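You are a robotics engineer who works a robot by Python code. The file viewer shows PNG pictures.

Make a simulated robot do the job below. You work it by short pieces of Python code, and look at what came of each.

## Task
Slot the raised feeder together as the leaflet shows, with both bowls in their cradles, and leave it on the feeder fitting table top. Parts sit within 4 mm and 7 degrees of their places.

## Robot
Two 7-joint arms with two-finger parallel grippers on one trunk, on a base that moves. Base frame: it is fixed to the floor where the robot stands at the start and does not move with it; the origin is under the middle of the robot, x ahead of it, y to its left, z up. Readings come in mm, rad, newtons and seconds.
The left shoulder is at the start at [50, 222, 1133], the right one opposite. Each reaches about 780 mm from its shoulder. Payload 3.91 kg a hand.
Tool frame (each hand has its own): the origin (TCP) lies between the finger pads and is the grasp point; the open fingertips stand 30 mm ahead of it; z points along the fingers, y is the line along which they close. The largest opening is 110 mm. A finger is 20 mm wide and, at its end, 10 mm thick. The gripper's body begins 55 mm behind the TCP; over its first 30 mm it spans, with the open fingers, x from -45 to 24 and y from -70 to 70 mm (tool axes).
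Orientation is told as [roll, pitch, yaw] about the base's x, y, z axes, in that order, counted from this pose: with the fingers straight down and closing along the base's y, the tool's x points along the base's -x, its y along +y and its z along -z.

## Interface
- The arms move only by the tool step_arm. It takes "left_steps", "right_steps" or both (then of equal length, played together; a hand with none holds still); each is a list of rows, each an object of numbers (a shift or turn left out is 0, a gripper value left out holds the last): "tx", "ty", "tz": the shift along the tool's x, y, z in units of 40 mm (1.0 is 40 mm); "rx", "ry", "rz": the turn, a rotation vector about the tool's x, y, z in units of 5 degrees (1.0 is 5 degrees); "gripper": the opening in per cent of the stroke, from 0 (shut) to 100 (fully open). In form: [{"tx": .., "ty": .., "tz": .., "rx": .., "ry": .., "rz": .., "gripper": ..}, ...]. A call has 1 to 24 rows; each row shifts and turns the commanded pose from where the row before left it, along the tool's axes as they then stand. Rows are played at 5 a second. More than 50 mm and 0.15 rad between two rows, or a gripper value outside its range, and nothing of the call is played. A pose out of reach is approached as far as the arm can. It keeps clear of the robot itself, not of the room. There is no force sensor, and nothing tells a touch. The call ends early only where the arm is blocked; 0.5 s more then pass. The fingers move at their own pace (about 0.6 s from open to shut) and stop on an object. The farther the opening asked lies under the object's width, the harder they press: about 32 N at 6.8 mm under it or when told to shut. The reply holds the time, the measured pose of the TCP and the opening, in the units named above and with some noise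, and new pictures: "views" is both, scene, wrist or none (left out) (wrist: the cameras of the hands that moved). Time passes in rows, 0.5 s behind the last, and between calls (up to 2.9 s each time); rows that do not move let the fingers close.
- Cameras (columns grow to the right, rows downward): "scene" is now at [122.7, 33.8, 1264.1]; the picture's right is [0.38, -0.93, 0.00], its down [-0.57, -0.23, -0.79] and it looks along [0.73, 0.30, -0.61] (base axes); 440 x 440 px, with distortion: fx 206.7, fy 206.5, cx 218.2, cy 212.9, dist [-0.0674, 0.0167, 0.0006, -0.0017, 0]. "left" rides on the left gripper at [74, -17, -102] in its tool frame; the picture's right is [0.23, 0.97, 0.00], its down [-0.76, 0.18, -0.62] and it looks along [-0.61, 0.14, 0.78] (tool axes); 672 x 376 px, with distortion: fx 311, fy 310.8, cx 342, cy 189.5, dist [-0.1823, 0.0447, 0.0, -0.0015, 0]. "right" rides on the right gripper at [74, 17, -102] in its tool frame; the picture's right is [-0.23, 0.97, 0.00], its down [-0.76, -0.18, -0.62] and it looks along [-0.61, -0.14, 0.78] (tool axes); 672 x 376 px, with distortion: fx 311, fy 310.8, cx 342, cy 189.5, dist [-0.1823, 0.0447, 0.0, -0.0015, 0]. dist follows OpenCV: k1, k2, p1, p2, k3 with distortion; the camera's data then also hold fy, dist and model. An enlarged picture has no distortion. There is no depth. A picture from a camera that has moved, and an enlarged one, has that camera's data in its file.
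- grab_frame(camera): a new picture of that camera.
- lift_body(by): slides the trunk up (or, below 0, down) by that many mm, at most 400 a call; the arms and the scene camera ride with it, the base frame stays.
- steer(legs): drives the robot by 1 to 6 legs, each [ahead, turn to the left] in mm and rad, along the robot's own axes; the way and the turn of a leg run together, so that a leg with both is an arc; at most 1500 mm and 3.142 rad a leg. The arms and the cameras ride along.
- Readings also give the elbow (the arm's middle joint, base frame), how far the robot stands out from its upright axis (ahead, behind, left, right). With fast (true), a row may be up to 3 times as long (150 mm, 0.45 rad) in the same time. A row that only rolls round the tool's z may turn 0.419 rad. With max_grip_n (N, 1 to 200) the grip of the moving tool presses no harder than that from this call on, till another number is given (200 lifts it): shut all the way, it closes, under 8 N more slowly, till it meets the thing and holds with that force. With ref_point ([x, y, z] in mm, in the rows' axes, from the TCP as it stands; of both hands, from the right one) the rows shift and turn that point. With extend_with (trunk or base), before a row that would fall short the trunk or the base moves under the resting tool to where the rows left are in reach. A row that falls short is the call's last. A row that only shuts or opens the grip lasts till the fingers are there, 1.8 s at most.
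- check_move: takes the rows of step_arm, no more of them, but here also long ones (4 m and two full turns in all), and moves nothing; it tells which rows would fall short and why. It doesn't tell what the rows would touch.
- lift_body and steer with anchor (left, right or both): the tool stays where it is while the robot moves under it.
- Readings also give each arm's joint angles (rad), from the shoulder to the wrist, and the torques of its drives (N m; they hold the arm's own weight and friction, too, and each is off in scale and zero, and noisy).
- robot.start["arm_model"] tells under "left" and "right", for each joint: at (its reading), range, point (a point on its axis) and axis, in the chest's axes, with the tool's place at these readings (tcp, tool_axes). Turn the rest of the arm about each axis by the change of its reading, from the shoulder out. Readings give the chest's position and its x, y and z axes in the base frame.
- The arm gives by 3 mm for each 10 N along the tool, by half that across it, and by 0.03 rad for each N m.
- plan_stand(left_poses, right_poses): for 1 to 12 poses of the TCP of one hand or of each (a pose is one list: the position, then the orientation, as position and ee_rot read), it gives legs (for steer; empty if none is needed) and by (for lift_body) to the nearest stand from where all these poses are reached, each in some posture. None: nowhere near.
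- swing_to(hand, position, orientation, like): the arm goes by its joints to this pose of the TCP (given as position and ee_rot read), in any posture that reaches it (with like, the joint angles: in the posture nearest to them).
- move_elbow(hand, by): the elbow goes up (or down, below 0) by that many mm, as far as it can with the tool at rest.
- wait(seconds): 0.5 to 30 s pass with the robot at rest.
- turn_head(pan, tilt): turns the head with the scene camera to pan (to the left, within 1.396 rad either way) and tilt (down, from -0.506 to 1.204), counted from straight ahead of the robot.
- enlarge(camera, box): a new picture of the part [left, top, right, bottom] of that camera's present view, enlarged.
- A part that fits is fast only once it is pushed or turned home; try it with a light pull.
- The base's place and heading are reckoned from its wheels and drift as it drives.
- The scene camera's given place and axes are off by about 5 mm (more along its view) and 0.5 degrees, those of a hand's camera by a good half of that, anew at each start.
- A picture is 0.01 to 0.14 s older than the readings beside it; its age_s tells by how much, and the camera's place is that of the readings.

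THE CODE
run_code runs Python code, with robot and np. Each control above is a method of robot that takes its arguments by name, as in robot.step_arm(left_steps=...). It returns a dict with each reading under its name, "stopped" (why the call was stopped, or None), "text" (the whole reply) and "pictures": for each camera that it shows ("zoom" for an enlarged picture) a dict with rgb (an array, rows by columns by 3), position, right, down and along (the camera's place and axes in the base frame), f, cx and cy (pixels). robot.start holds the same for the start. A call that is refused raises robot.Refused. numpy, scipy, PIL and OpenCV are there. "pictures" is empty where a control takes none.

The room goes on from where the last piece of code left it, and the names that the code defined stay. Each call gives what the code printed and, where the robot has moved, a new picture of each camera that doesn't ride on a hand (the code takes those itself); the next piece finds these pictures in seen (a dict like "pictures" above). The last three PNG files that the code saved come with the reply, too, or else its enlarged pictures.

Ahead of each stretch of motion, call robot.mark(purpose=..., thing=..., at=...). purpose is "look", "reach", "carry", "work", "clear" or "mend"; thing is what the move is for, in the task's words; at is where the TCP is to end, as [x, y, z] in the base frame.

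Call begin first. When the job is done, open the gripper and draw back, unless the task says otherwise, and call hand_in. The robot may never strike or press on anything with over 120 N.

Request:
begin()

```text
The code runs in /workdir/runs/start0.
t: 0.0
left_position: [274.8, 327.2, 978.3]
left_ee_rot: [0.0, 0.0, 0.001]
left_width: 110.1
left_joint angles: [0.211, 1.815, -0.164, 2.398, 1.773, -1.431, 0.768]
left_joint torques: [3.88, 7.35, 4.96, -1.5, 0.0, 0.01, -0.14]
left_elbow: [54.3, 511.0, 1203.6]
right_position: [389.0, -308.2, 1035.8]
right_ee_rot: [0.005, 0.0, 0.0]
right_width: 110.1
right_joint angles: [1.613, 1.185, -1.299, 1.951, -1.435, 1.85, -2.353]
right_joint torques: [6.95, -0.46, 5.1, -1.02, 0.09, 0.06, -0.08]
right_elbow: [180.9, -489.9, 1144.6]
trunk travel left (down, up): [-375.0, 107.0]
robot x, y, heading: [-0.4, -2.0, -0.0]
stands out: [436.0, 293.0, 582.0, 557.0]
chest position: [0.3, -0.2, 1132.4]
chest axes: [[1.0, 0.0, 0.0], [0.0, 1.0, 0.0], [0.0, 0.0, 1.0]]
head pan, tilt: [0.387, 0.658]
at 0 s; pictures: scene
```

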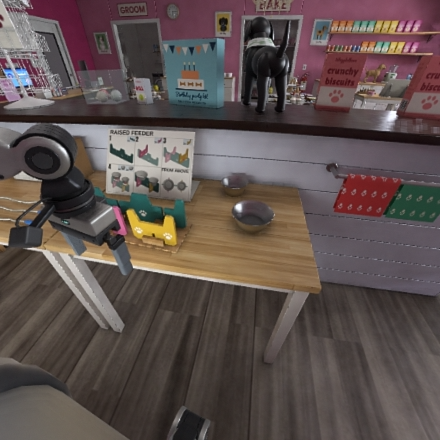

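```python
import numpy as np, cv2, json
from PIL import Image
print(robot.start.keys())
print({k:v for k,v in robot.start.items() if k not in ('pictures','text')})
r=robot.enlarge(camera='scene',box=[100,120,200,220])
z=r['pictures']['zoom']; print({k:(v if k!='rgb' else v.shape) for k,v in z.items()})
Image.fromarray(z['rgb']).save('leaflet.png')
r=robot.enlarge(camera='scene',box=[90,170,210,290])
Image.fromarray(r['pictures']['zoom']['rgb']).save('parts.png')
r=robot.grab_frame(camera='left')
Image.fromarray(r['pictures']['left']['rgb']).save('left.png')
```

```text
dict_keys(['stopped', 'text', 't', 'left_position', 'left_ee_rot', 'left_width', 'left_joint angles', 'left_joint torques', 'left_elbow', 'right_position', 'right_ee_rot', 'right_width', 'right_joint angles', 'right_joint torques', 'right_elbow', 'trunk travel left (down, up)', 'robot x, y, heading', 'stands out', 'chest position', 'chest axes', 'head pan, tilt', 'pictures', 'arm_model'])
{'stopped': None, 't': 0.0, 'left_position': [274.8, 327.2, 978.3], 'left_ee_rot': [0.0, 0.0, 0.001], 'left_width': 110.1, 'left_joint angles': [0.211, 1.815, -0.164, 2.398, 1.773, -1.431, 0.768], 'left_joint torques': [3.88, 7.35, 4.96, -1.5, 0.0, 0.01, -0.14], 'left_elbow': [54.3, 511.0, 1203.6], 'right_position': [389.0, -308.2, 1035.8], 'right_ee_rot': [0.005, 0.0, 0.0], 'right_width': 110.1, 'right_joint angles': [1.613, 1.185, -1.299, 1.951, -1.435, 1.85, -2.353], 'right_joint torques': [6.95, -0.46, 5.1, -1.02, 0.09, 0.06, -0.08], 'right_elbow': [180.9, -489.9, 1144.6], 'trunk travel left (down, up)': [-375.0, 107.0], 'robot x, y, heading': [-0.4, -2.0, -0.0], 'stands out': [436.0, 293.0, 582.0, 557.0], 'chest position': [0.3, -0.2, 1132.4], 'chest axes': [[1.0, 0.0, 0.0], [0.0, 1.0, 0.0], [0.0, 0.0, 1.0]], 'head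 pan, tilt': [0.387, 0.658], 'arm_model': {'left': {'at': [0.21136, 1.81462, -0.16354, 2.39756, 1.77238, -1.43187, 0.76777], 'range': [[-1.15192, 2.96706], [-0.40143, 2.56563], [-2.56563, 2.56563], [0.03491, 2.51327], [-2.86234, 2.86234], [-2.00713, 2.00713], [-3.00197, 3.00197]], 'point': [[50.0, 157.8, 0.0], [50.0, 222.2, 0.0], [45.5, 308.9, 21.1], [54.9, 511.8, 71.3], [134.6, 462.2, 62.6], [274.2, 327.6, 35.5], [274.3, 327.6, -19.5]], 'axis': [[0.0, -1.0, 0.0], [0.9777, 0.0, 0.2098], [0.0507, -0.9704, -0.2361], [0.0416, 0.2383, -0.9703], [-0.7131, 0.6874, 0.1382], [-0.694, -0.7199, -0.0002], [-0.0004, 0.0001, 1.0]], 'slides': [False, False, False, False, False, False, False], 'tcp': [274.3, 327.6, -154.5], 'tool_axes': [[-1.0, -0.0007, -0.0004], [-0.0007, 1.0, -0.0001], [0.0004, -0.0001, -1.0]]}, 'right': {'at': [1.61216, 1.1856, -1.29887, 1.95215, -1.43501, 1.84987, -2.35358], 'range': [[-1.15192, 2.96706], [-0.40143, 2.56563], [-2.56563, 2.56563], [0.03491, 2.51327], [-2.86234, 2.86234], [-2.00713, 2.00713], [-3.00197, 3.00197]], 'point': [[50.0, -157.8, 0.0], [50.0, -222.2, 0.0], [83.5, -305.0, 1.4], [179.4, -490.8, 10.7], [255.4, -442.5, 38.9], [388.1, -309.2, 93.2], [388.1, -309.0, 38.2]], 'axis': [[0.0, -1.0, 0.0], [0.0414, 0.0, -0.9991], [0.3755, -0.9267, 0.0155], [-0.2885, -0.1009, 0.9522], [0.6778, 0.6809, 0.2775], [-0.7092, 0.7051, 0.0021], [0.0, 0.0029, -1.0]], 'slides': [False, False, False, False, False, False, False], 'tcp': [388.1, -308.6, -96.8], 'tool_axes': [[-1.0, -0.0002, 0.0], [-0.0002, 1.0, 0.0029], [0.0, 0.0029, -1.0]]}}}
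{'position': array([ 122.7,   33.8, 1264.1]), 'right': array([ 0.378 , -0.9258,  0.    ]), 'down': array([-0.5661, -0.2312, -0.7912]), 'along': array([ 0.7325,  0.2991, -0.6115]), 'f': 877.2, 'cx': 517.0, 'cy': 408.5, 'age_s': 0.091, 'rgb': (440, 440, 3)}
at 0 s; pictures: leaflet.png, parts.png, left.png
```

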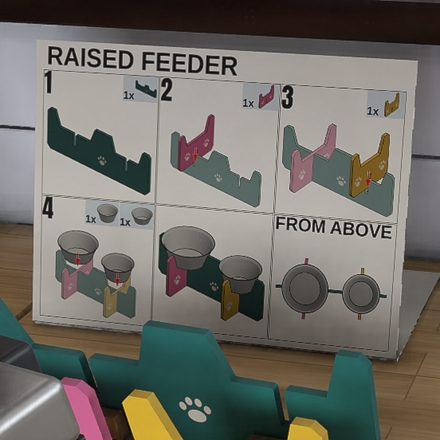

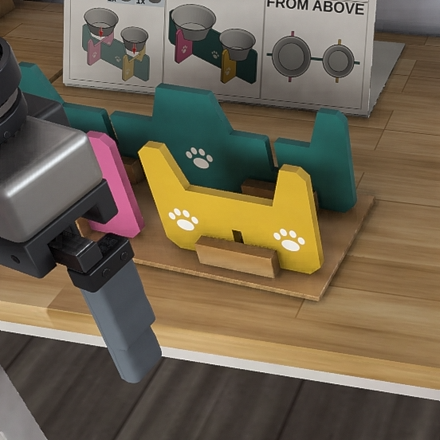

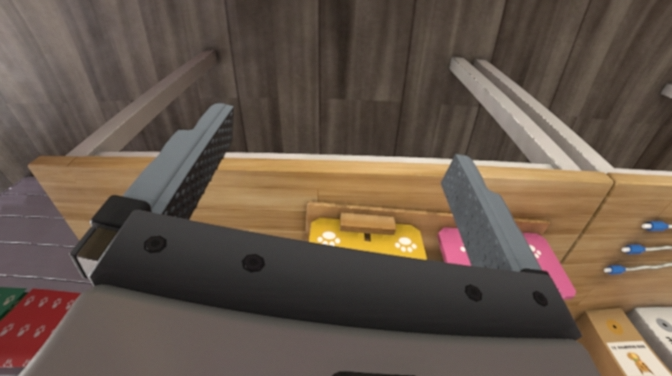

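```python
def zoom(box,name,cam='scene',scale=2):
    r=robot.enlarge(camera=cam,box=box)
    z=r['pictures']['zoom']
    im=Image.fromarray(z['rgb'])
    im.resize((im.width*scale,im.height*scale),Image.LANCZOS).save(name)
    return z
zoom([105,130,165,175],'a.png');zoom([145,130,200,180],'b.png');zoom([102,160,195,202],'c.png')
print(robot.start['text'])
```

```text
t: 0.0
left_position: [274.8, 327.2, 978.3]
left_ee_rot: [0.0, 0.0, 0.001]
left_width: 110.1
left_joint angles: [0.211, 1.815, -0.164, 2.398, 1.773, -1.431, 0.768]
left_joint torques: [3.88, 7.35, 4.96, -1.5, 0.0, 0.01, -0.14]
left_elbow: [54.3, 511.0, 1203.6]
right_position: [389.0, -308.2, 1035.8]
right_ee_rot: [0.005, 0.0, 0.0]
right_width: 110.1
right_joint angles: [1.613, 1.185, -1.299, 1.951, -1.435, 1.85, -2.353]
right_joint torques: [6.95, -0.46, 5.1, -1.02, 0.09, 0.06, -0.08]
right_elbow: [180.9, -489.9, 1144.6]
trunk travel left (down, up): [-375.0, 107.0]
robot x, y, heading: [-0.4, -2.0, -0.0]
stands out: [436.0, 293.0, 582.0, 557.0]
chest position: [0.3, -0.2, 1132.4]
chest axes: [[1.0, 0.0, 0.0], [0.0, 1.0, 0.0], [0.0, 0.0, 1.0]]
head pan, tilt: [0.387, 0.658]
at 0 s; pictures: a.png, b.png, c.png
```

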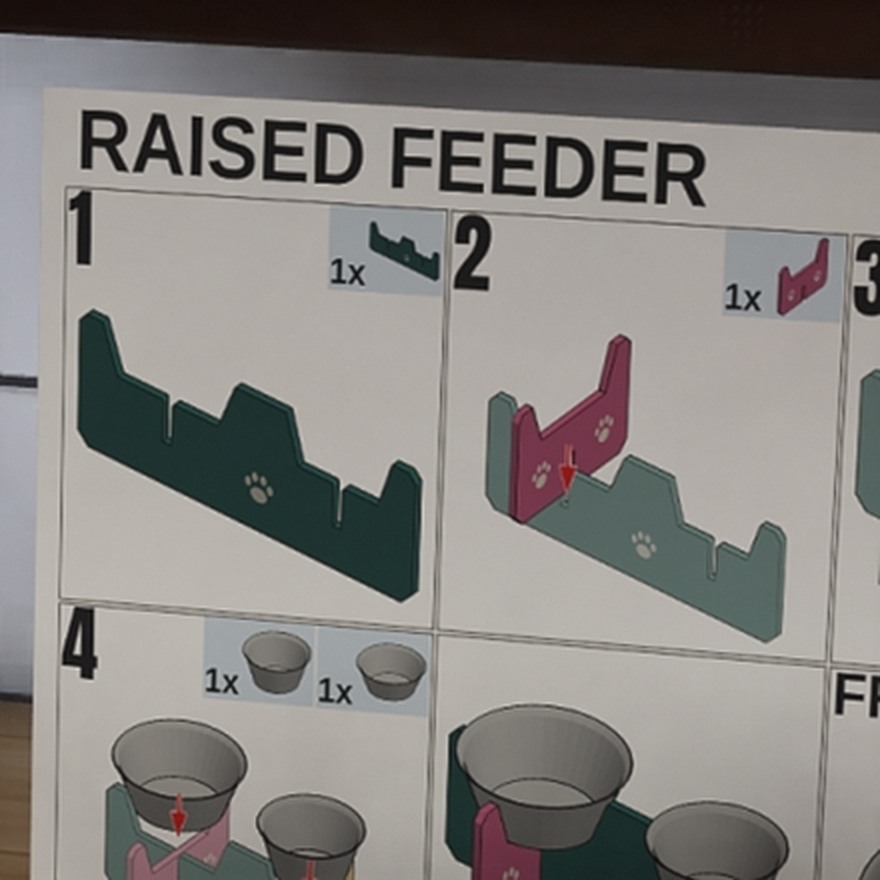

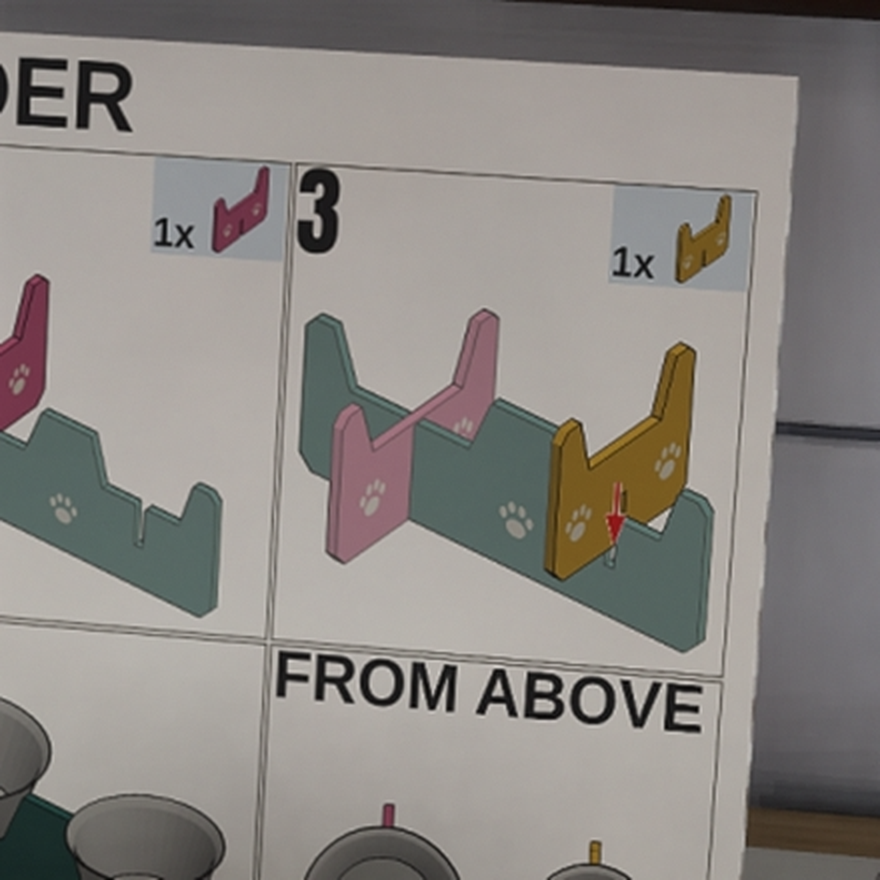

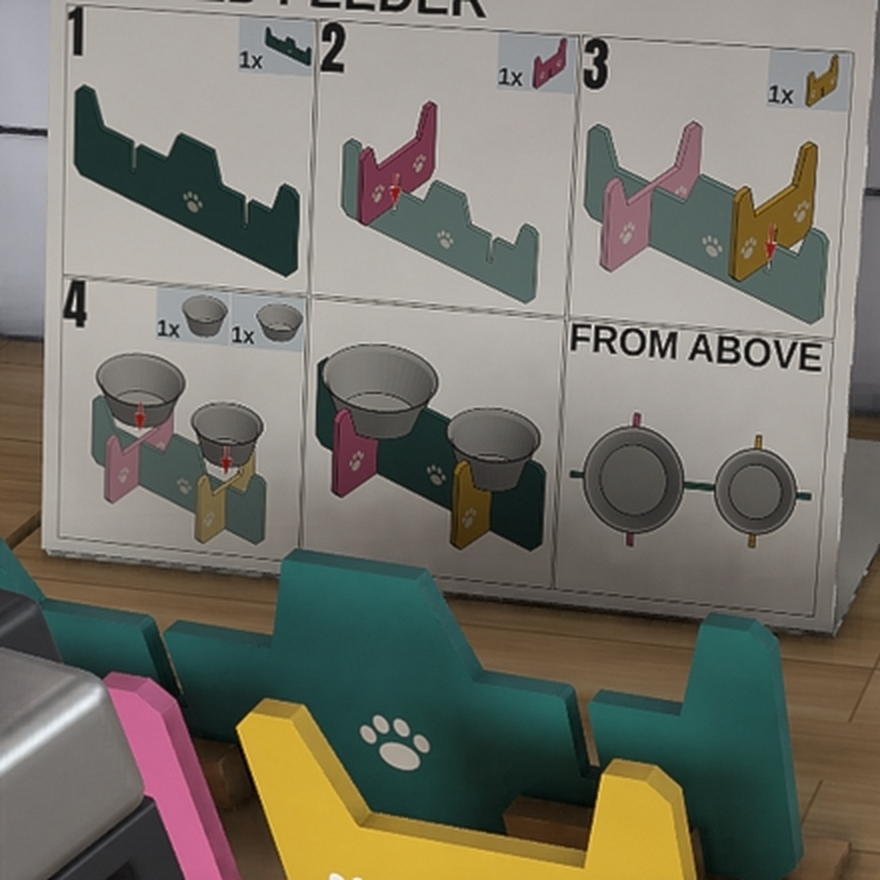

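```python
z1=zoom([200,160,300,260],'a.png')
z2=zoom([0,120,330,330],'b.png')
r=robot.grab_frame(camera='right')
print({k:(v if k!='rgb' else v.shape) for k,v in r['pictures']['right'].items()})
Image.fromarray(r['pictures']['right']['rgb']).save('right.png')
print({k:(v if k!='rgb' else v.shape) for k,v in z2.items()})
print({k:(v if k!='rgb' else v.shape) for k,v in robot.start['pictures']['scene'].items()})
```

```text
{'position': array([ 314.3, -292.3, 1139.4]), 'right': array([0.2277, 0.9737, 0.0046]), 'down': array([ 0.7623, -0.1812,  0.6213]), 'along': array([ 0.6058, -0.138 , -0.7836]), 'f': 311.0, 'cx': 342.0, 'cy': 189.5, 'fy': 310.8, 'dist': array([-0.1823,  0.0447,  0.    , -0.0015,  0.    ]), 'model': 'radial', 'age_s': 0.101, 'rgb': (376, 672, 3)}
{'position': array([ 122.7,   33.8, 1264.1]), 'right': array([ 0.378 , -0.9258,  0.    ]), 'down': array([-0.5661, -0.2312, -0.7912]), 'along': array([ 0.7325,  0.2991, -0.6115]), 'f': 261.1, 'cx': 292.6, 'cy': 203.8, 'age_s': 0.091, 'rgb': (440, 440, 3)}
{'position': array([ 122.7,   33.8, 1264.1]), 'right': array([ 0.378 , -0.9258,  0.    ]), 'down': array([-0.5661, -0.2312, -0.7912]), 'along': array([ 0.7325,  0.2991, -0.6115]), 'f': 206.7, 'cx': 218.2, 'cy': 212.9, 'fy': 206.5, 'dist': array([-0.0674,  0.0167,  0.0006, -0.0017,  0.    ]), 'model': 'radial', 'age_s': 0.091, 'rgb': (440, 440, 3)}
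at 0 s; pictures: a.png, b.png, right.png
```

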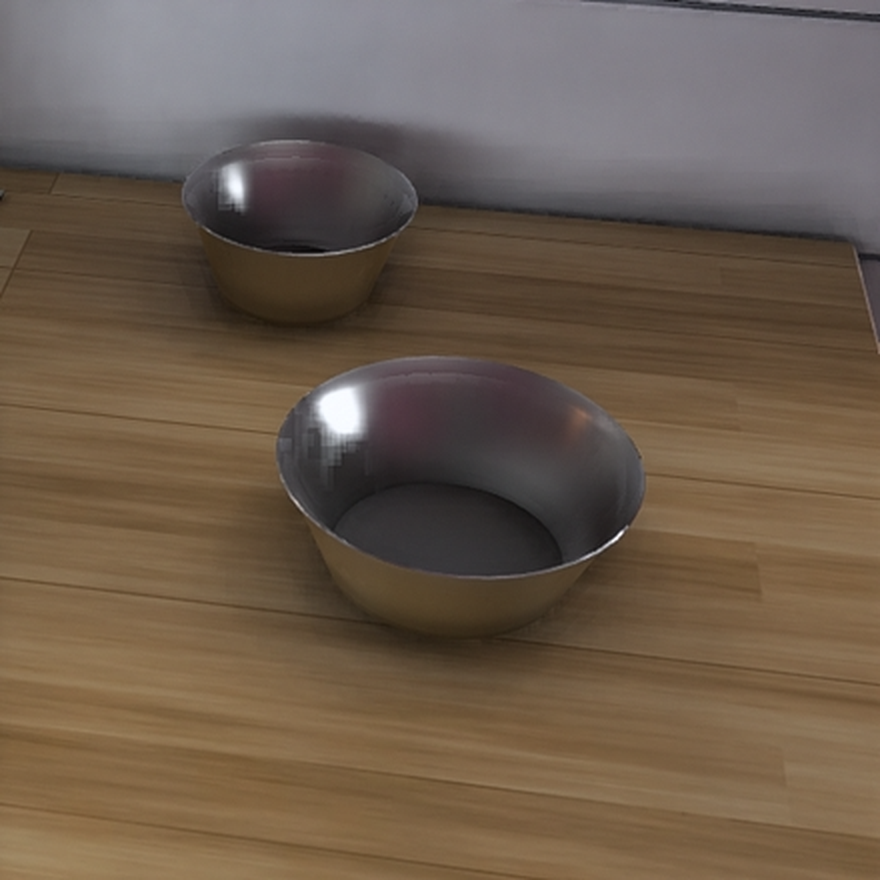

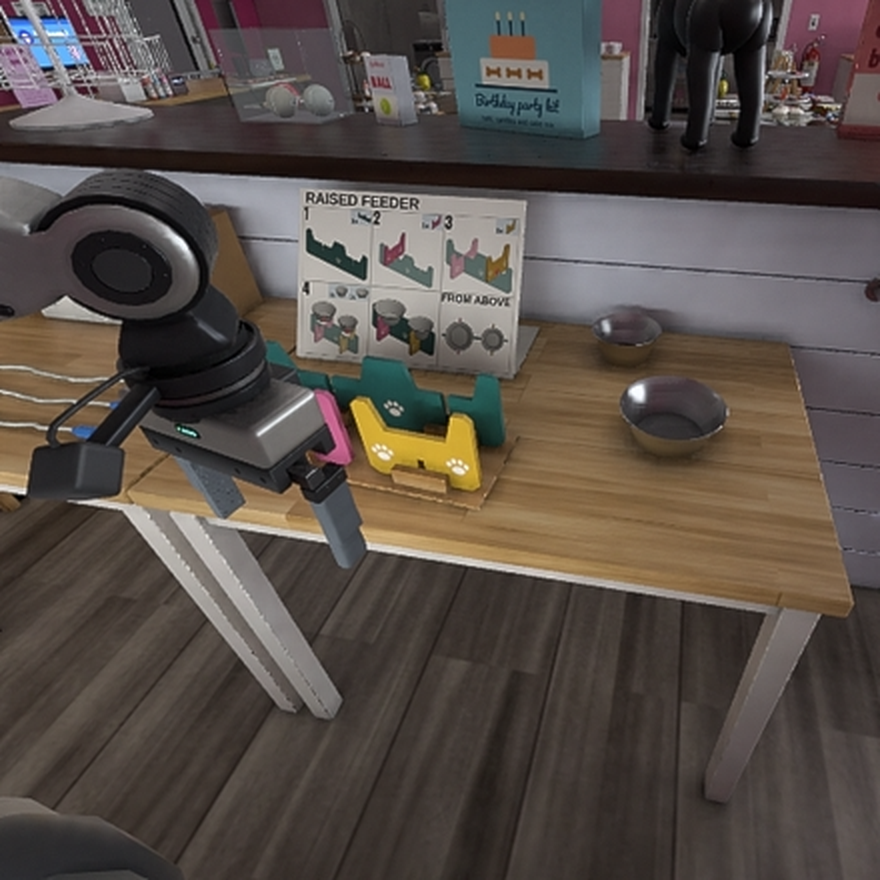

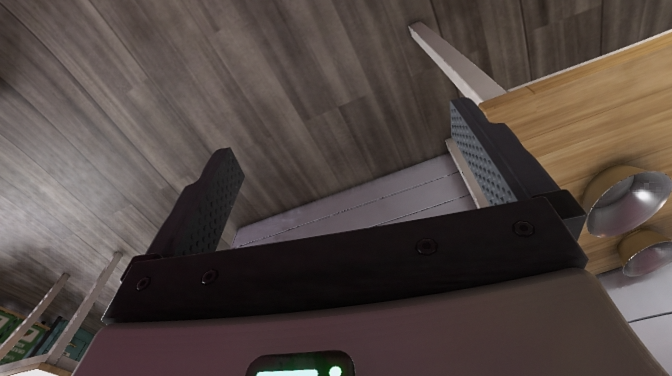

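```python
from scipy.spatial.transform import Rotation as Rot
def ray(p,u,v):
    f=p['f'];fy=p.get('fy',f)
    if 'dist' in p and p['dist'] is not None:
        K=np.array([[f,0,p['cx']],[0,fy,p['cy']],[0,0,1]])
        xy=cv2.undistortPointsIter(np.array([[[u,v]]],float),K,np.array(p['dist'],float),None,None,(cv2.TERM_CRITERIA_COUNT|cv2.TERM_CRITERIA_EPS,100,1e-9))[0,0]
    else: xy=np.array([(u-p['cx'])/f,(v-p['cy'])/fy])
    d=np.array(p['along'])+xy[0]*np.array(p['right'])+xy[1]*np.array(p['down'])
    return np.array(p['position'],float),d/np.linalg.norm(d)
def proj(p,X):
    X=np.atleast_2d(np.array(X,float))-np.array(p['position'])
    c=np.stack([X@p['right'],X@p['down'],X@p['along']],1)
    x=c[:,0]/c[:,2];y=c[:,1]/c[:,2]
    if 'dist' in p and p['dist'] is not None:
        k1,k2,p1,p2,k3=p['dist'];r2=x*x+y*y;s=1+k1*r2+k2*r2**2+k3*r2**3
        x,y=x*s+2*p1*x*y+p2*(r2+2*x*x),y*s+p1*(r2+2*y*y)+2*p2*x*y
    return np.stack([p['cx']+p['f']*x,p['cy']+p.get('fy',p['f'])*y],1)
def tri(rays):
    A=np.zeros((3,3));b=np.zeros(3)
    for o,d in rays:
        M=np.eye(3)-np.outer(d,d);A+=M;b+=M@o
    X=np.linalg.solve(A,b)
    return X,[round(float(np.linalg.norm(np.cross(X-o,d))),1) for o,d in rays]
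def onz(r,z):
    o,d=r;return o+d*(z-o[2])/d[2]
def zr(z,u,v,s=2):
    return ray(z,(u+.5)/s-.5,(v+.5)/s-.5)
np.set_printoptions(precision=1,suppress=True,linewidth=150)
L0=robot.grab_frame(camera='left')['pictures']['left']
R0=robot.grab_frame(camera='right')['pictures']['right']
S0=robot.grab_frame(camera='scene')['pictures']['scene']
zl=zoom([290,180,440,280],'a.png',cam='left')
zs=zoom([115,195,200,260],'b.png')
zl2=zoom([420,140,640,330],'c.png',cam='left')
print(zl['rgb'].shape,zs['rgb'].shape)
print(tri([zr(z2,853,603),ray(L0,33,159),ray(R0,481,104)]))
print(tri([zr(z2,128,497),ray(L0,611,177)]))
print(onz(zr(z2,718,800),0), onz(ray(R0,414,25),0))
```

```text
(378, 672, 3) (440, 440, 3)
(array([ 534.7, -125.1,  723.5]), [12.2, 4.5, 7.8])
(array([263.3, 522.3, 925.2]), [2.0, 2.0])
[545.8 -80.5   0. ] [546.8 -85.5   0. ]
at 0 s; pictures: a.png, b.png, c.png
```

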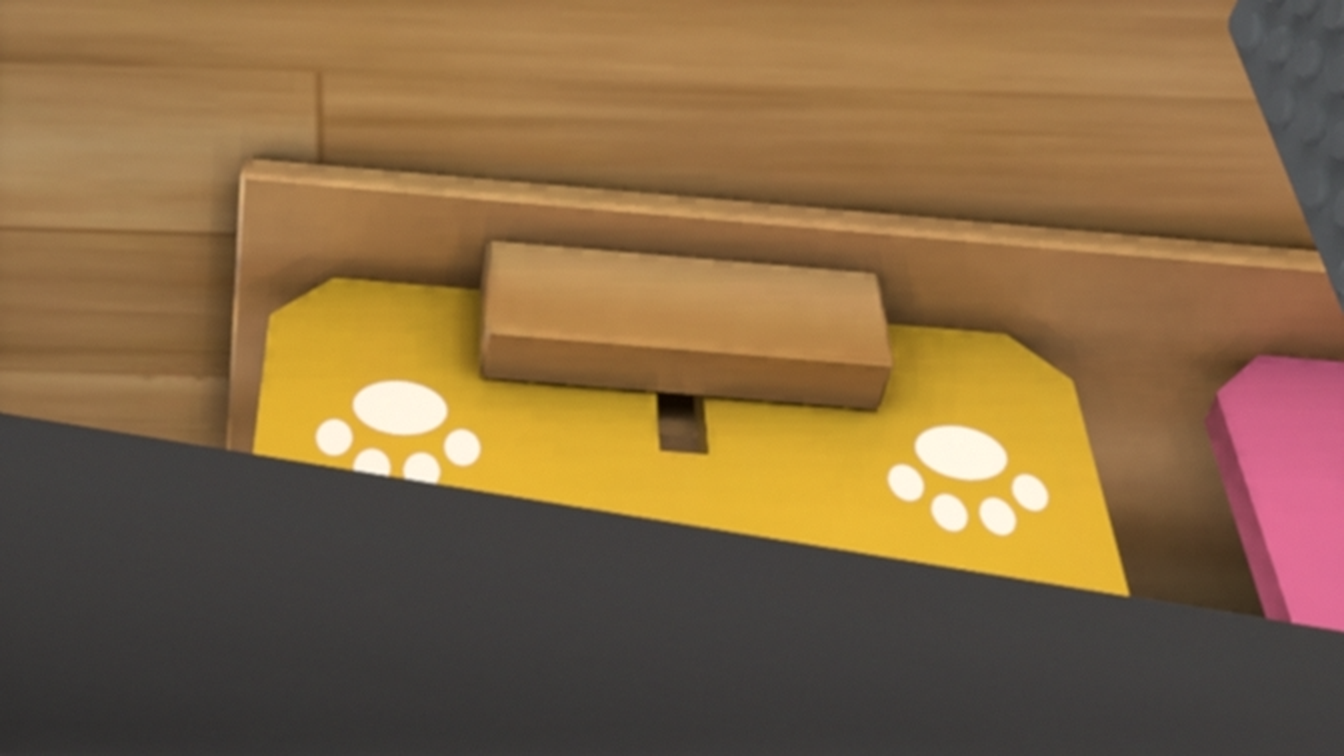

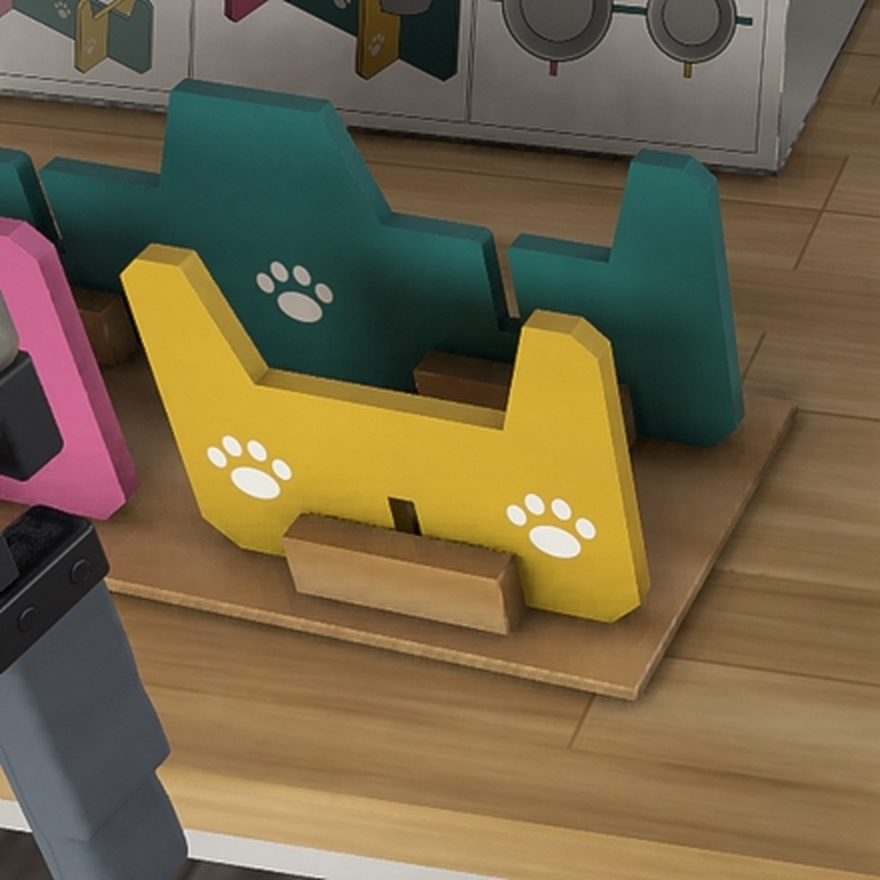

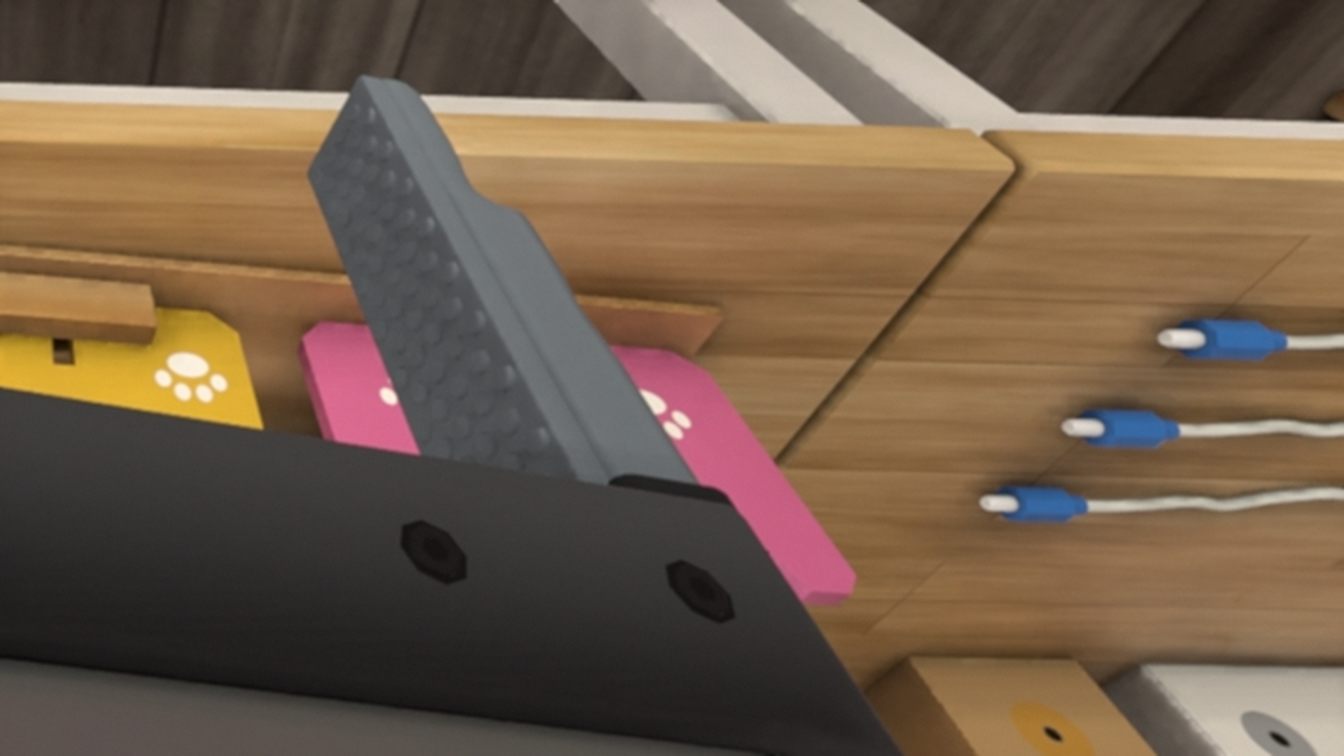

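```python
pairs={'pawR':((555,541),(399,407)),'pawL':((255,483),(961,453)),'boardcorner':((636,693),(244,174)),'chockTR':((501,579),(481,334)),'chockTL':((283,538),(891,367)),'slotR':((413,501),(660,451)),'slotL':((388,497),(709,453)),'ybotR':((613,622),(333,278)),'ybotL':((243,548),(1006,334)),'ychR':((641,604),(269,316)),'ychL':((203,517),(1073,379))}
for k,(a,b) in pairs.items():
    print(k,tri([zr(zs,*a),zr(zl,*b)]))
zs3=zoom([20,225,100,285],'a.png')
zs4=zoom([270,240,340,310],'b.png')
zr3=zoom([440,20,672,290],'c.png',cam='right')
```

```text
pawR (array([500.7, 361.5, 797.4]), [0.5, 0.5])
pawL (array([482.9, 461.9, 802.9]), [0.0, 0.0])
boardcorner (array([483.6, 326.9, 760.1]), [0.2, 0.2])
chockTR (array([486.4, 373.4, 789.6]), [0.3, 0.3])
chockTL (array([474.2, 447. , 792.2]), [0.4, 0.4])
slotR (array([493.4, 408.2, 804.5]), [0.3, 0.3])
slotL (array([492.4, 417.1, 804. ]), [0.2, 0.2])
ybotR (array([504.5, 348. , 762.6]), [0.2, 0.2])
ybotL (array([483. , 477. , 768.6]), [0.4, 0.4])
ychR (array([505.8, 336.6, 774.3]), [0.2, 0.2])
ychL (array([479.8, 486.8, 781.7]), [0.2, 0.2])
at 0 s; pictures: a.png, b.png, c.png
```

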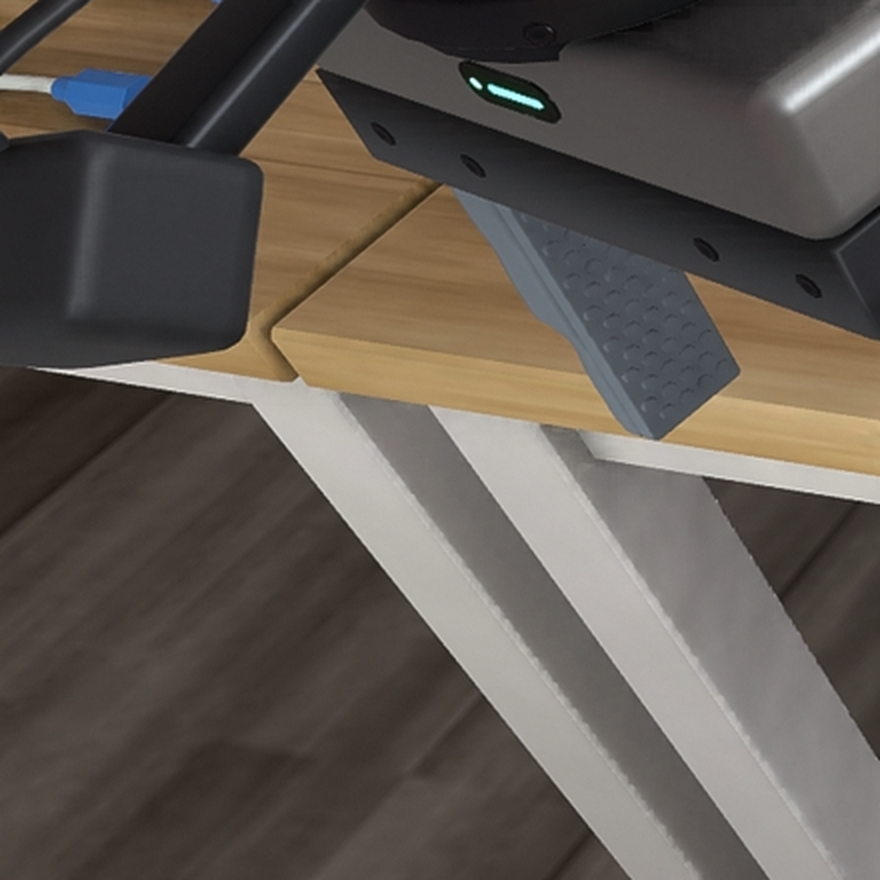

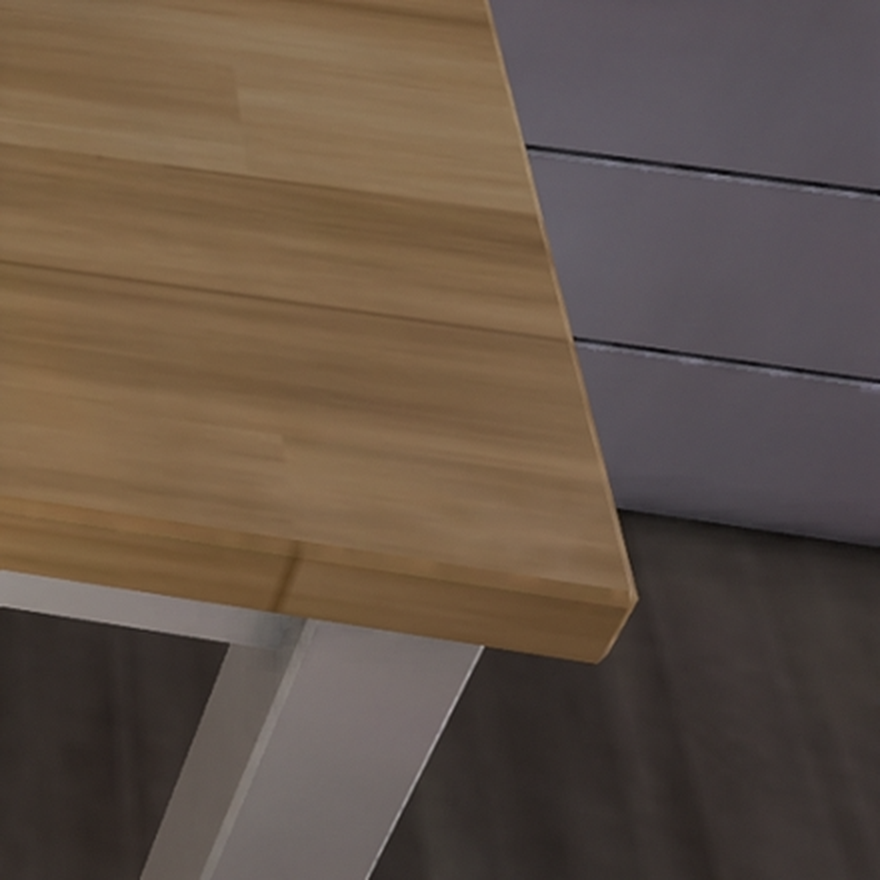

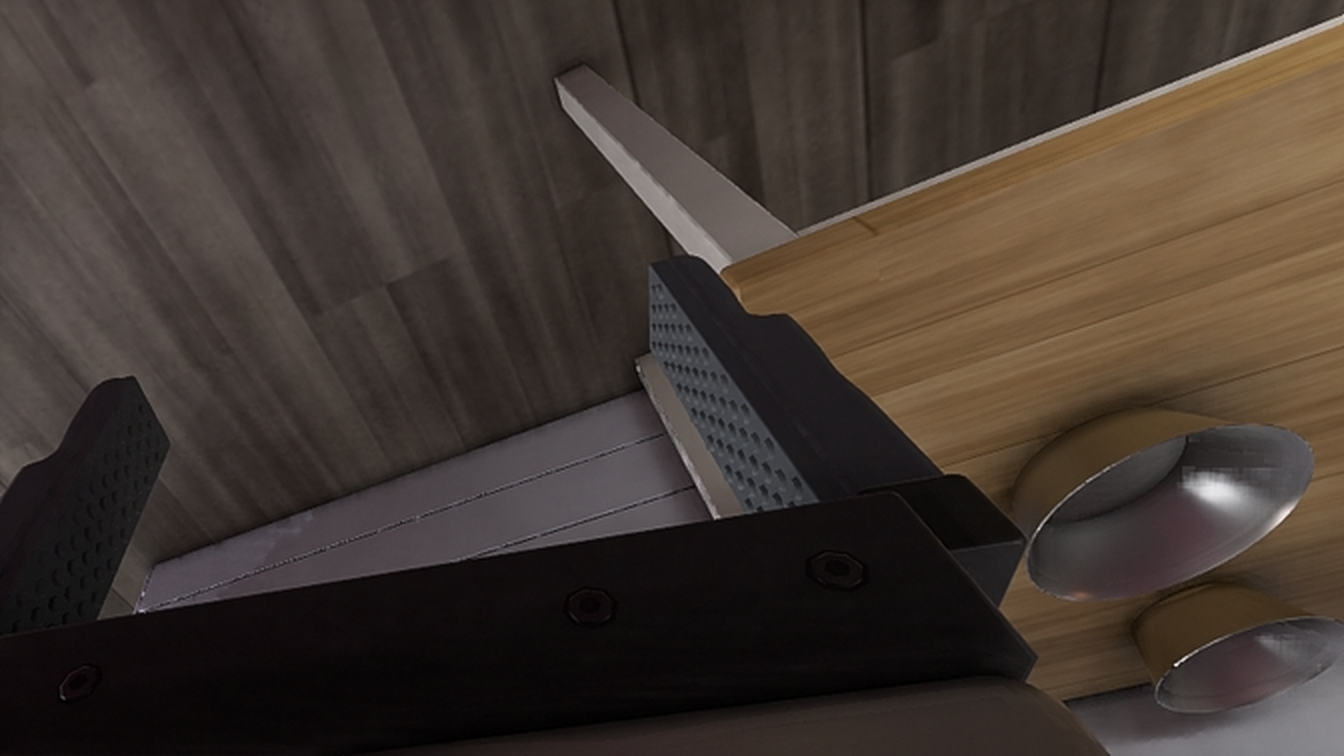

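```python
zl4=zoom([10,130,110,200],'a.png',cam='left')
print('knot bottom',tri([zr(zs4,277,610),zr(zr3,878,236)]),tri([zr(zs4,277,610),zr(zr3,857,217)]))
print('knot top',tri([zr(zs4,298,548),zr(zr3,878,236)]))
print('corner bottom',tri([zr(zs4,600,661),zr(zr3,722,270)]))
print('left corner',tri([zr(zs3,272,332),zr(zl2,1012,168)]))
for z in (750,755):
  print(z)
  for n,r_ in dict(FR=zr(zs4,636,598),FL=zr(zs3,272,332),BR=zr(z2,790,343),board1=zr(zs,636,698),board2=zr(zs,797,410),leafR=zr(z2,515,378),leafL=zr(z2,297,362),leafB=zr(z2,538,326),board3=zr(zl2,722,310)).items():
    print(n,onz(r_,z))
```

```text
knot bottom (array([524.7, -42.1, 714.6]), [5.5, 5.5]) (array([523.9, -45.1, 702.5]), [2.6, 2.6])
knot top (array([526.9, -44.6, 726. ]), [2.0, 2.0])
corner bottom (array([ 543.3, -122.2,  696.9]), [3.0, 3.0])
left corner (array([246.2, 459.5, 973.2]), [1.8, 1.8])
750
FR [ 527.3 -114.7  750. ]
FL [338.2 781.3 750. ]
BR [1075.9   -0.6  750. ]
board1 [488.7 331.5 750. ]
board2 [632.9 350.  750. ]
leafR [771.3 431.5 750. ]
leafL [667.  822.9 750. ]
leafB [953.3 477.1 750. ]
board3 [445.4 717.  750. ]
755
FR [ 523.4 -113.2  755. ]
FL [336.1 774.  755. ]
BR [1066.7   -0.2  755. ]
board1 [485.2 328.6 755. ]
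board2 [627.9 346.9 755. ]
leafR [765.  427.6 755. ]
leafL [661.7 815.2 755. ]
leafB [945.2 472.8 755. ]
board3 [441.7 710.9 755. ]
at 0 s; pictures: a.png
```

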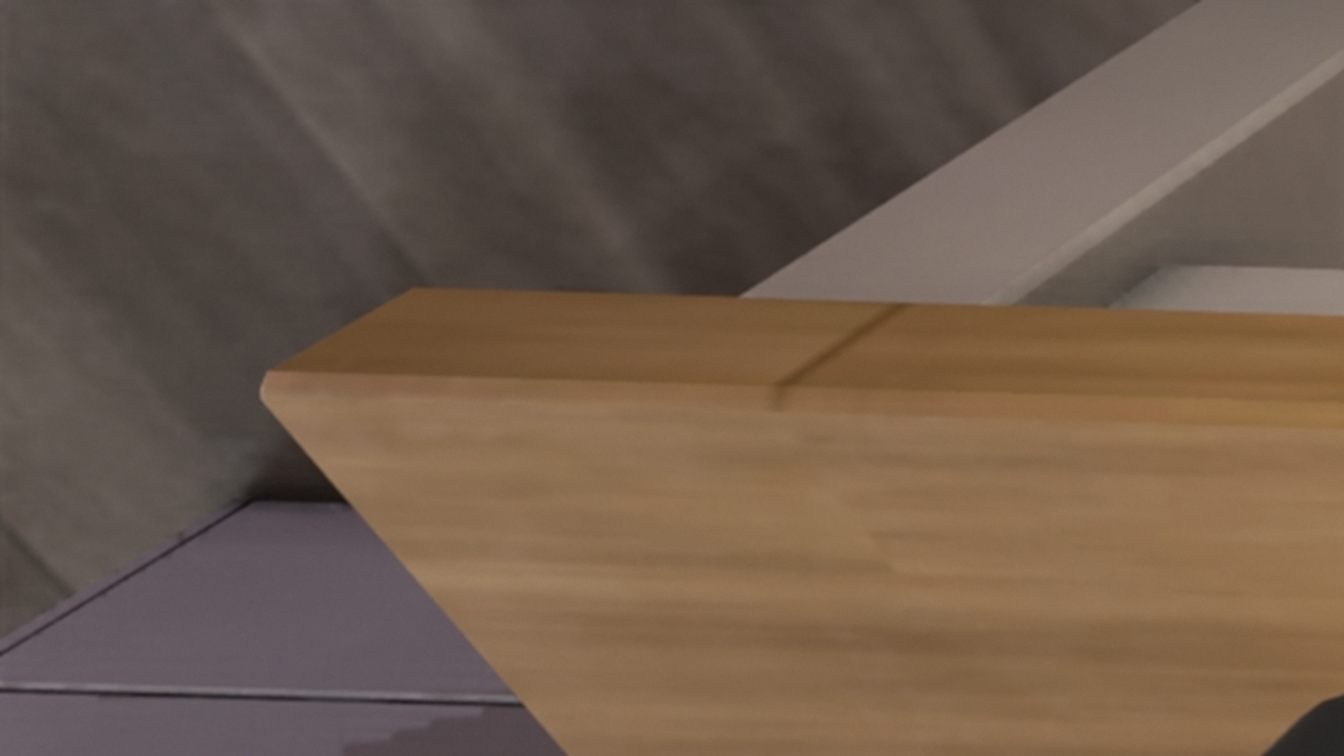

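```python
for n,(a,b,c) in {'knotbot':((277,610),(857,217),(903,306)),'knottop':((298,548),(877,235),(778,388)),'cornerbot':((598,661),(722,268),(415,289))}.items():
    ra,rb,rc=zr(zs4,*a),zr(zr3,*b),zr(zl4,*c)
    print(n,'all',tri([ra,rb,rc]),'LR',tri([rb,rc]),'SL',tri([ra,rc]),'SR',tri([ra,rb]))
zr5=zoom([460,60,560,130],'a.png',cam='right')
zr6=zoom([570,150,672,290],'b.png',cam='right')
```

```text
knotbot all (array([518.6, -47.9, 710.6]), [4.9, 2.9, 2.7]) LR (array([517.7, -50.9, 710.4]), [0.3, 0.3]) SL (array([512. , -42.2, 720.2]), [1.7, 1.7]) SR (array([523.9, -45.1, 702.5]), [2.6, 2.6])
knottop all (array([520. , -48.1, 734.4]), [5.8, 2.9, 3.8]) LR (array([519. , -51.8, 734.1]), [0.8, 0.8]) SL (array([511.8, -41.7, 744.7]), [2.7, 2.7]) SR (array([526.8, -44.8, 725.5]), [2.4, 2.4])
cornerbot all (array([ 535.4, -123.8,  707.4]), [6.4, 3.9, 3.2]) LR (array([ 534.1, -127.5,  707.3]), [0.6, 0.6]) SL (array([ 527.3, -115.2,  719.1]), [2.3, 2.3]) SR (array([ 542.6, -121.9,  696.7]), [3.6, 3.6])
at 0 s; pictures: a.png, b.png
```

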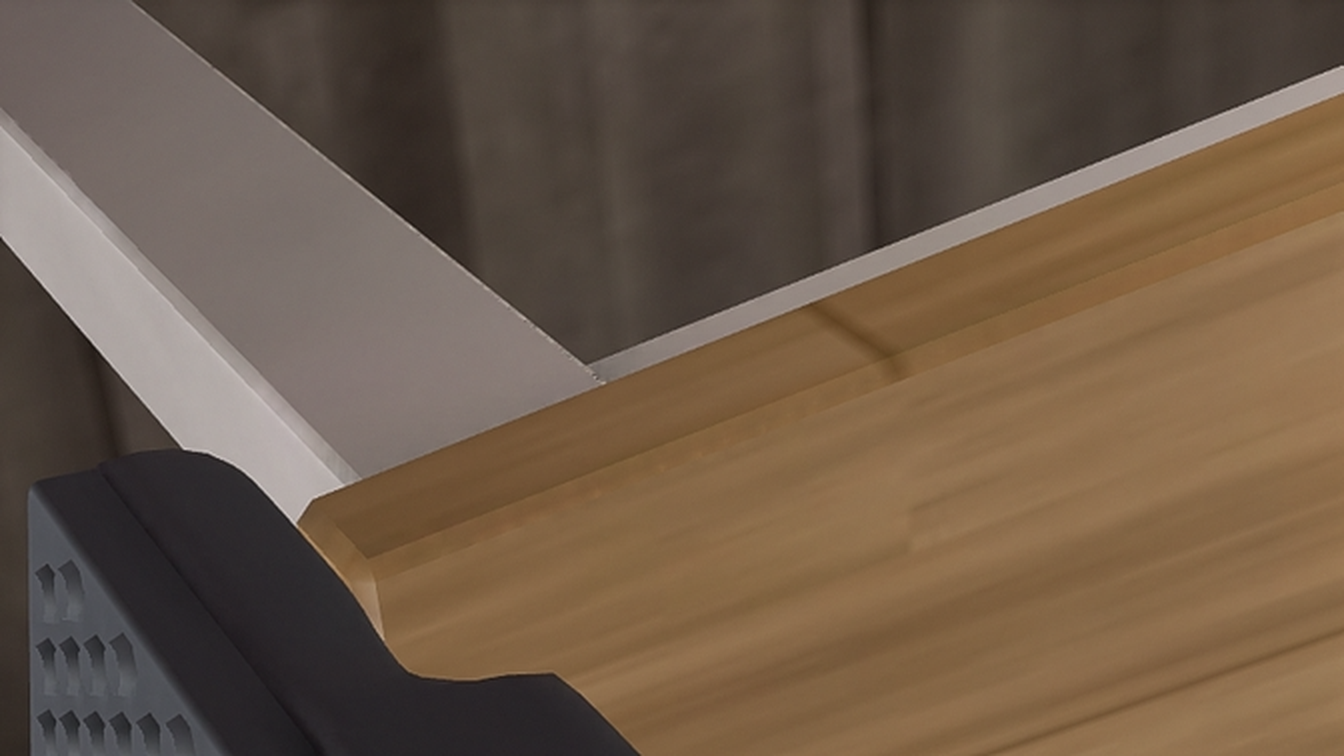

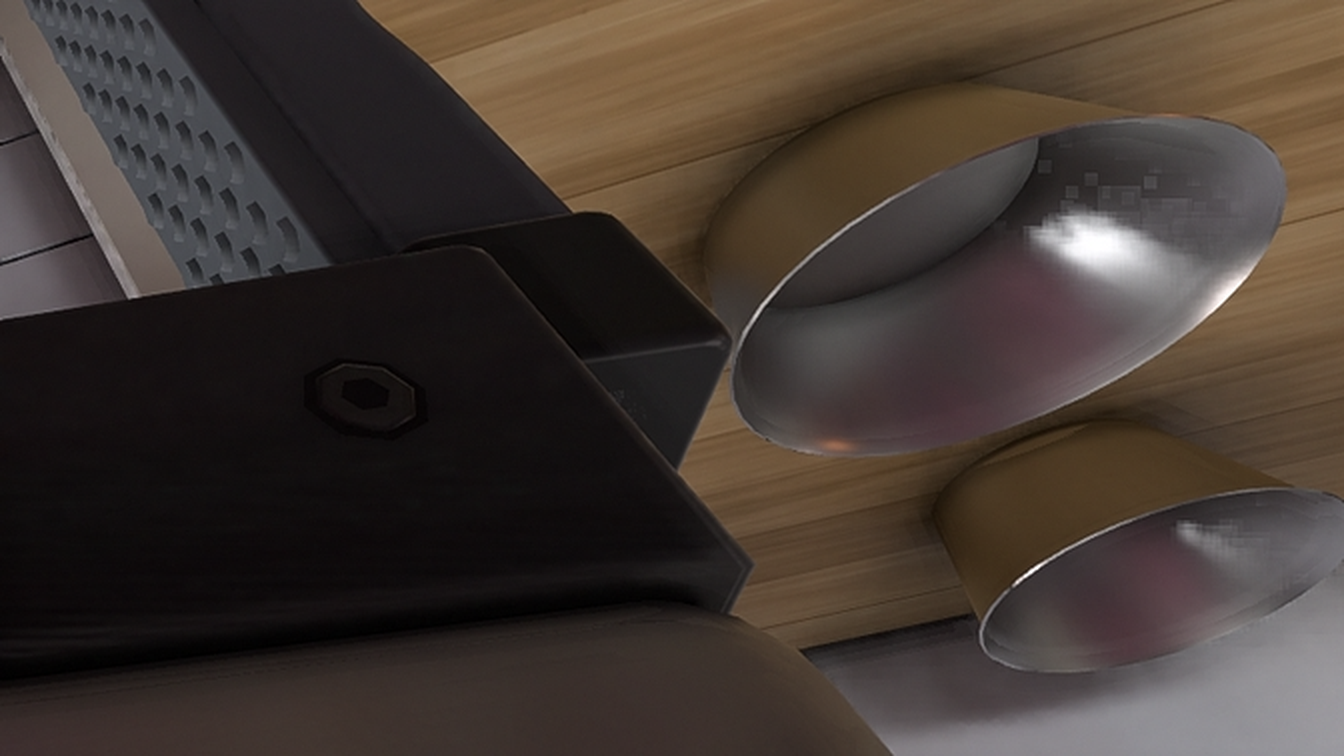

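```python
from scipy.optimize import least_squares
ZT=738
FR=onz(zr(zs4,636,598),ZT);FL=onz(zr(zs3,272,332),ZT)
ev=(FL-FR)/np.linalg.norm(FL-FR);eu=np.array([ev[1],-ev[0],0]);print(FR,FL,np.arctan2(eu[1],eu[0]).round(3))
def T(X): return np.array([(X-FR)@eu,(X-FR)@ev,X[2]])
for n,r_ in dict(FL=zr(zs3,272,332),BR=zr(z2,790,343),board1=zr(zs,636,698),board2=zr(zs,797,410),leafR=zr(z2,515,378),leafL=zr(z2,297,362),leafB=zr(z2,538,326),board3=zr(zl2,722,310)).items():
    print(n,onz(r_,ZT),T(onz(r_,ZT)))
def fitcircle(obs,x0):
    def res(x):
        return [np.hypot(*(onz(r_,x[2])[:2]-x[:2]))-x[3] for r_ in obs]
    s=least_squares(res,x0);return s.x,np.abs(s.fun).max()
big=[zr(z1,*p) for p in [(277,450),(300,398),(360,365),(440,356),(540,375),(620,430),(646,485),(620,538),(560,567),(480,577),(400,565),(320,522)]]+[zr(zr6,*p) for p in [(733,385),(770,298),(880,208),(1000,148),(1150,116),(1260,137),(1287,190),(1230,292),(1100,385),(950,445),(850,456),(770,440)]]
sm=[zr(z1,*p) for p in [(182,195),(210,158),(290,140),(370,157),(417,202),(390,238),(310,254),(230,241)]]+[zr(zr6,*p) for p in [(980,640),(1020,577),(1130,521),(1270,488),(1300,592),(1200,645),(1070,672),(1000,665)]]
for o,x0 in((big,[730,120,790,70]),(sm,[930,250,790,60])):
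    x,e=fitcircle(o,x0);print(x,e,T(x[:3]))
# panels: vertical planes via bottom edge
ZB=ZT+4
def onplane(r_,P,n):
    o,d=r_;return o+d*((P-o)@n)/(d@n)
a=onz(zr(zs,613,622),ZB);b=onz(zr(zs,243,548),ZB);d=(b-a)/np.linalg.norm(b-a);n=np.array([d[1],-d[0],0]);print('yellow',a,b,np.arctan2(n[1],n[0]))
for k,p in dict(earR=(523,327),earR2=(570,333),earL=(134,260),earL2=(180,264),crR=(502,430),crL=(254,384),slot=(400,499),chR=(641,604),chL=(203,517)).items():
    X=onplane(zr(zs,*p),a,n);print(k,X,round((X-a)@d,1))
g=onz(zr(zs,709,446),ZB);print('green',g,T(g))
for k,p in dict(chR=(738,429),earR=(632,164),earR2=(683,169),crR=(608,262),slotR=(509,248),slotL=(482,241),slotB=(511,330),humpRb=(381,226),humpR=(319,113),humpL=(172,93),humpLb=(158,187),slot2R=(42,170),slot2L=(18,166)).items():
    X=onplane(zr(zs,*p),g,n);print(k,X,round((X-g)@d,1))
X=onplane(zr(z2,266,345),g,n);print('left ear',X,round((X-g)@d,1))
for nm,p in dict(pinkbot=zr(zs,105,520),pinkL=zr(zl2,672,350),pinkR=zr(zl2,318,323)).items(): print(nm,onz(p,ZB))
```

```text
[ 536.7 -118.2  738. ] [343.2 798.7 738. ] 0.208
FL [343.2 798.7 738. ] [ -0.  937.1 738. ]
BR [1098.2   -1.4  738. ] [573.5  -1.7 738. ]
board1 [497.3 338.5 738. ] [ 55.7 454.9 738. ]
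board2 [644.8 357.4 738. ] [204. 443. 738.]
leafR [786.4 440.8 738. ] [359.8 495.3 738. ]
leafL [679.7 841.3 738. ] [338.1 909.2 738. ]
leafB [972.7 487.4 738. ] [551.6 502.5 738. ]
board3 [454.3 731.8 738. ] [ 94.9 848.7 738. ]
[754.3 149.  782.2  80.7] 3.511717421173401 [268.  216.4 782.2]
[954.9 290.4 782.5  64.4] 3.913070430297381 [493.6 313.4 782.5]
yellow [520.5 361.1 742. ] [501.8 500.3 742. ] 0.13381523009497098
earR [519.  372.5 867.4] 11.6
earR2 [521.  357.1 868.2] -4.0
earL [501.1 505.  867.6] 145.3
earL2 [503.4 488.3 869.2] 128.4
crR [517.  387.4 822.6] 26.6
crL [505.2 474.7 822.9] 114.7
slot [511.  431.4 782.1] 71.0
chR [522.1 349.4 753.8] -11.8
chL [500.1 512.6 754. ] 152.9
green [610.4 375.6 742. ] [174.1 467.9 742. ]
chR [612.1 363.1 753.2] -12.6
earR [608.6 389.4 866.1] 14.0
earR2 [611.  371.  867.3] -4.6
crR [606.5 404.4 822. ] 29.1
slotR [601.5 442.2 821. ] 67.2
slotL [600.1 452.3 822.2] 77.5
slotB [600.7 448.1 782.5] 73.2
humpRb [594.8 491.9 821.5] 117.3
humpR [592.9 505.4 867.5] 131.0
humpL [585.2 563.  866.4] 189.1
humpLb [582.7 581.6 822.7] 207.8
slot2R [576.1 630.4 821.8] 257.1
slot2L [574.7 640.6 821.9] 267.4
left ear [563.3 725.4 864.9] 353.0
pinkbot [494.6 555.2 742. ]
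pinkL [480.8 721.6 742. ]
pinkR [502.7 545.2 742. ]
at 0 s; pictures: none, as the robot has not moved
```

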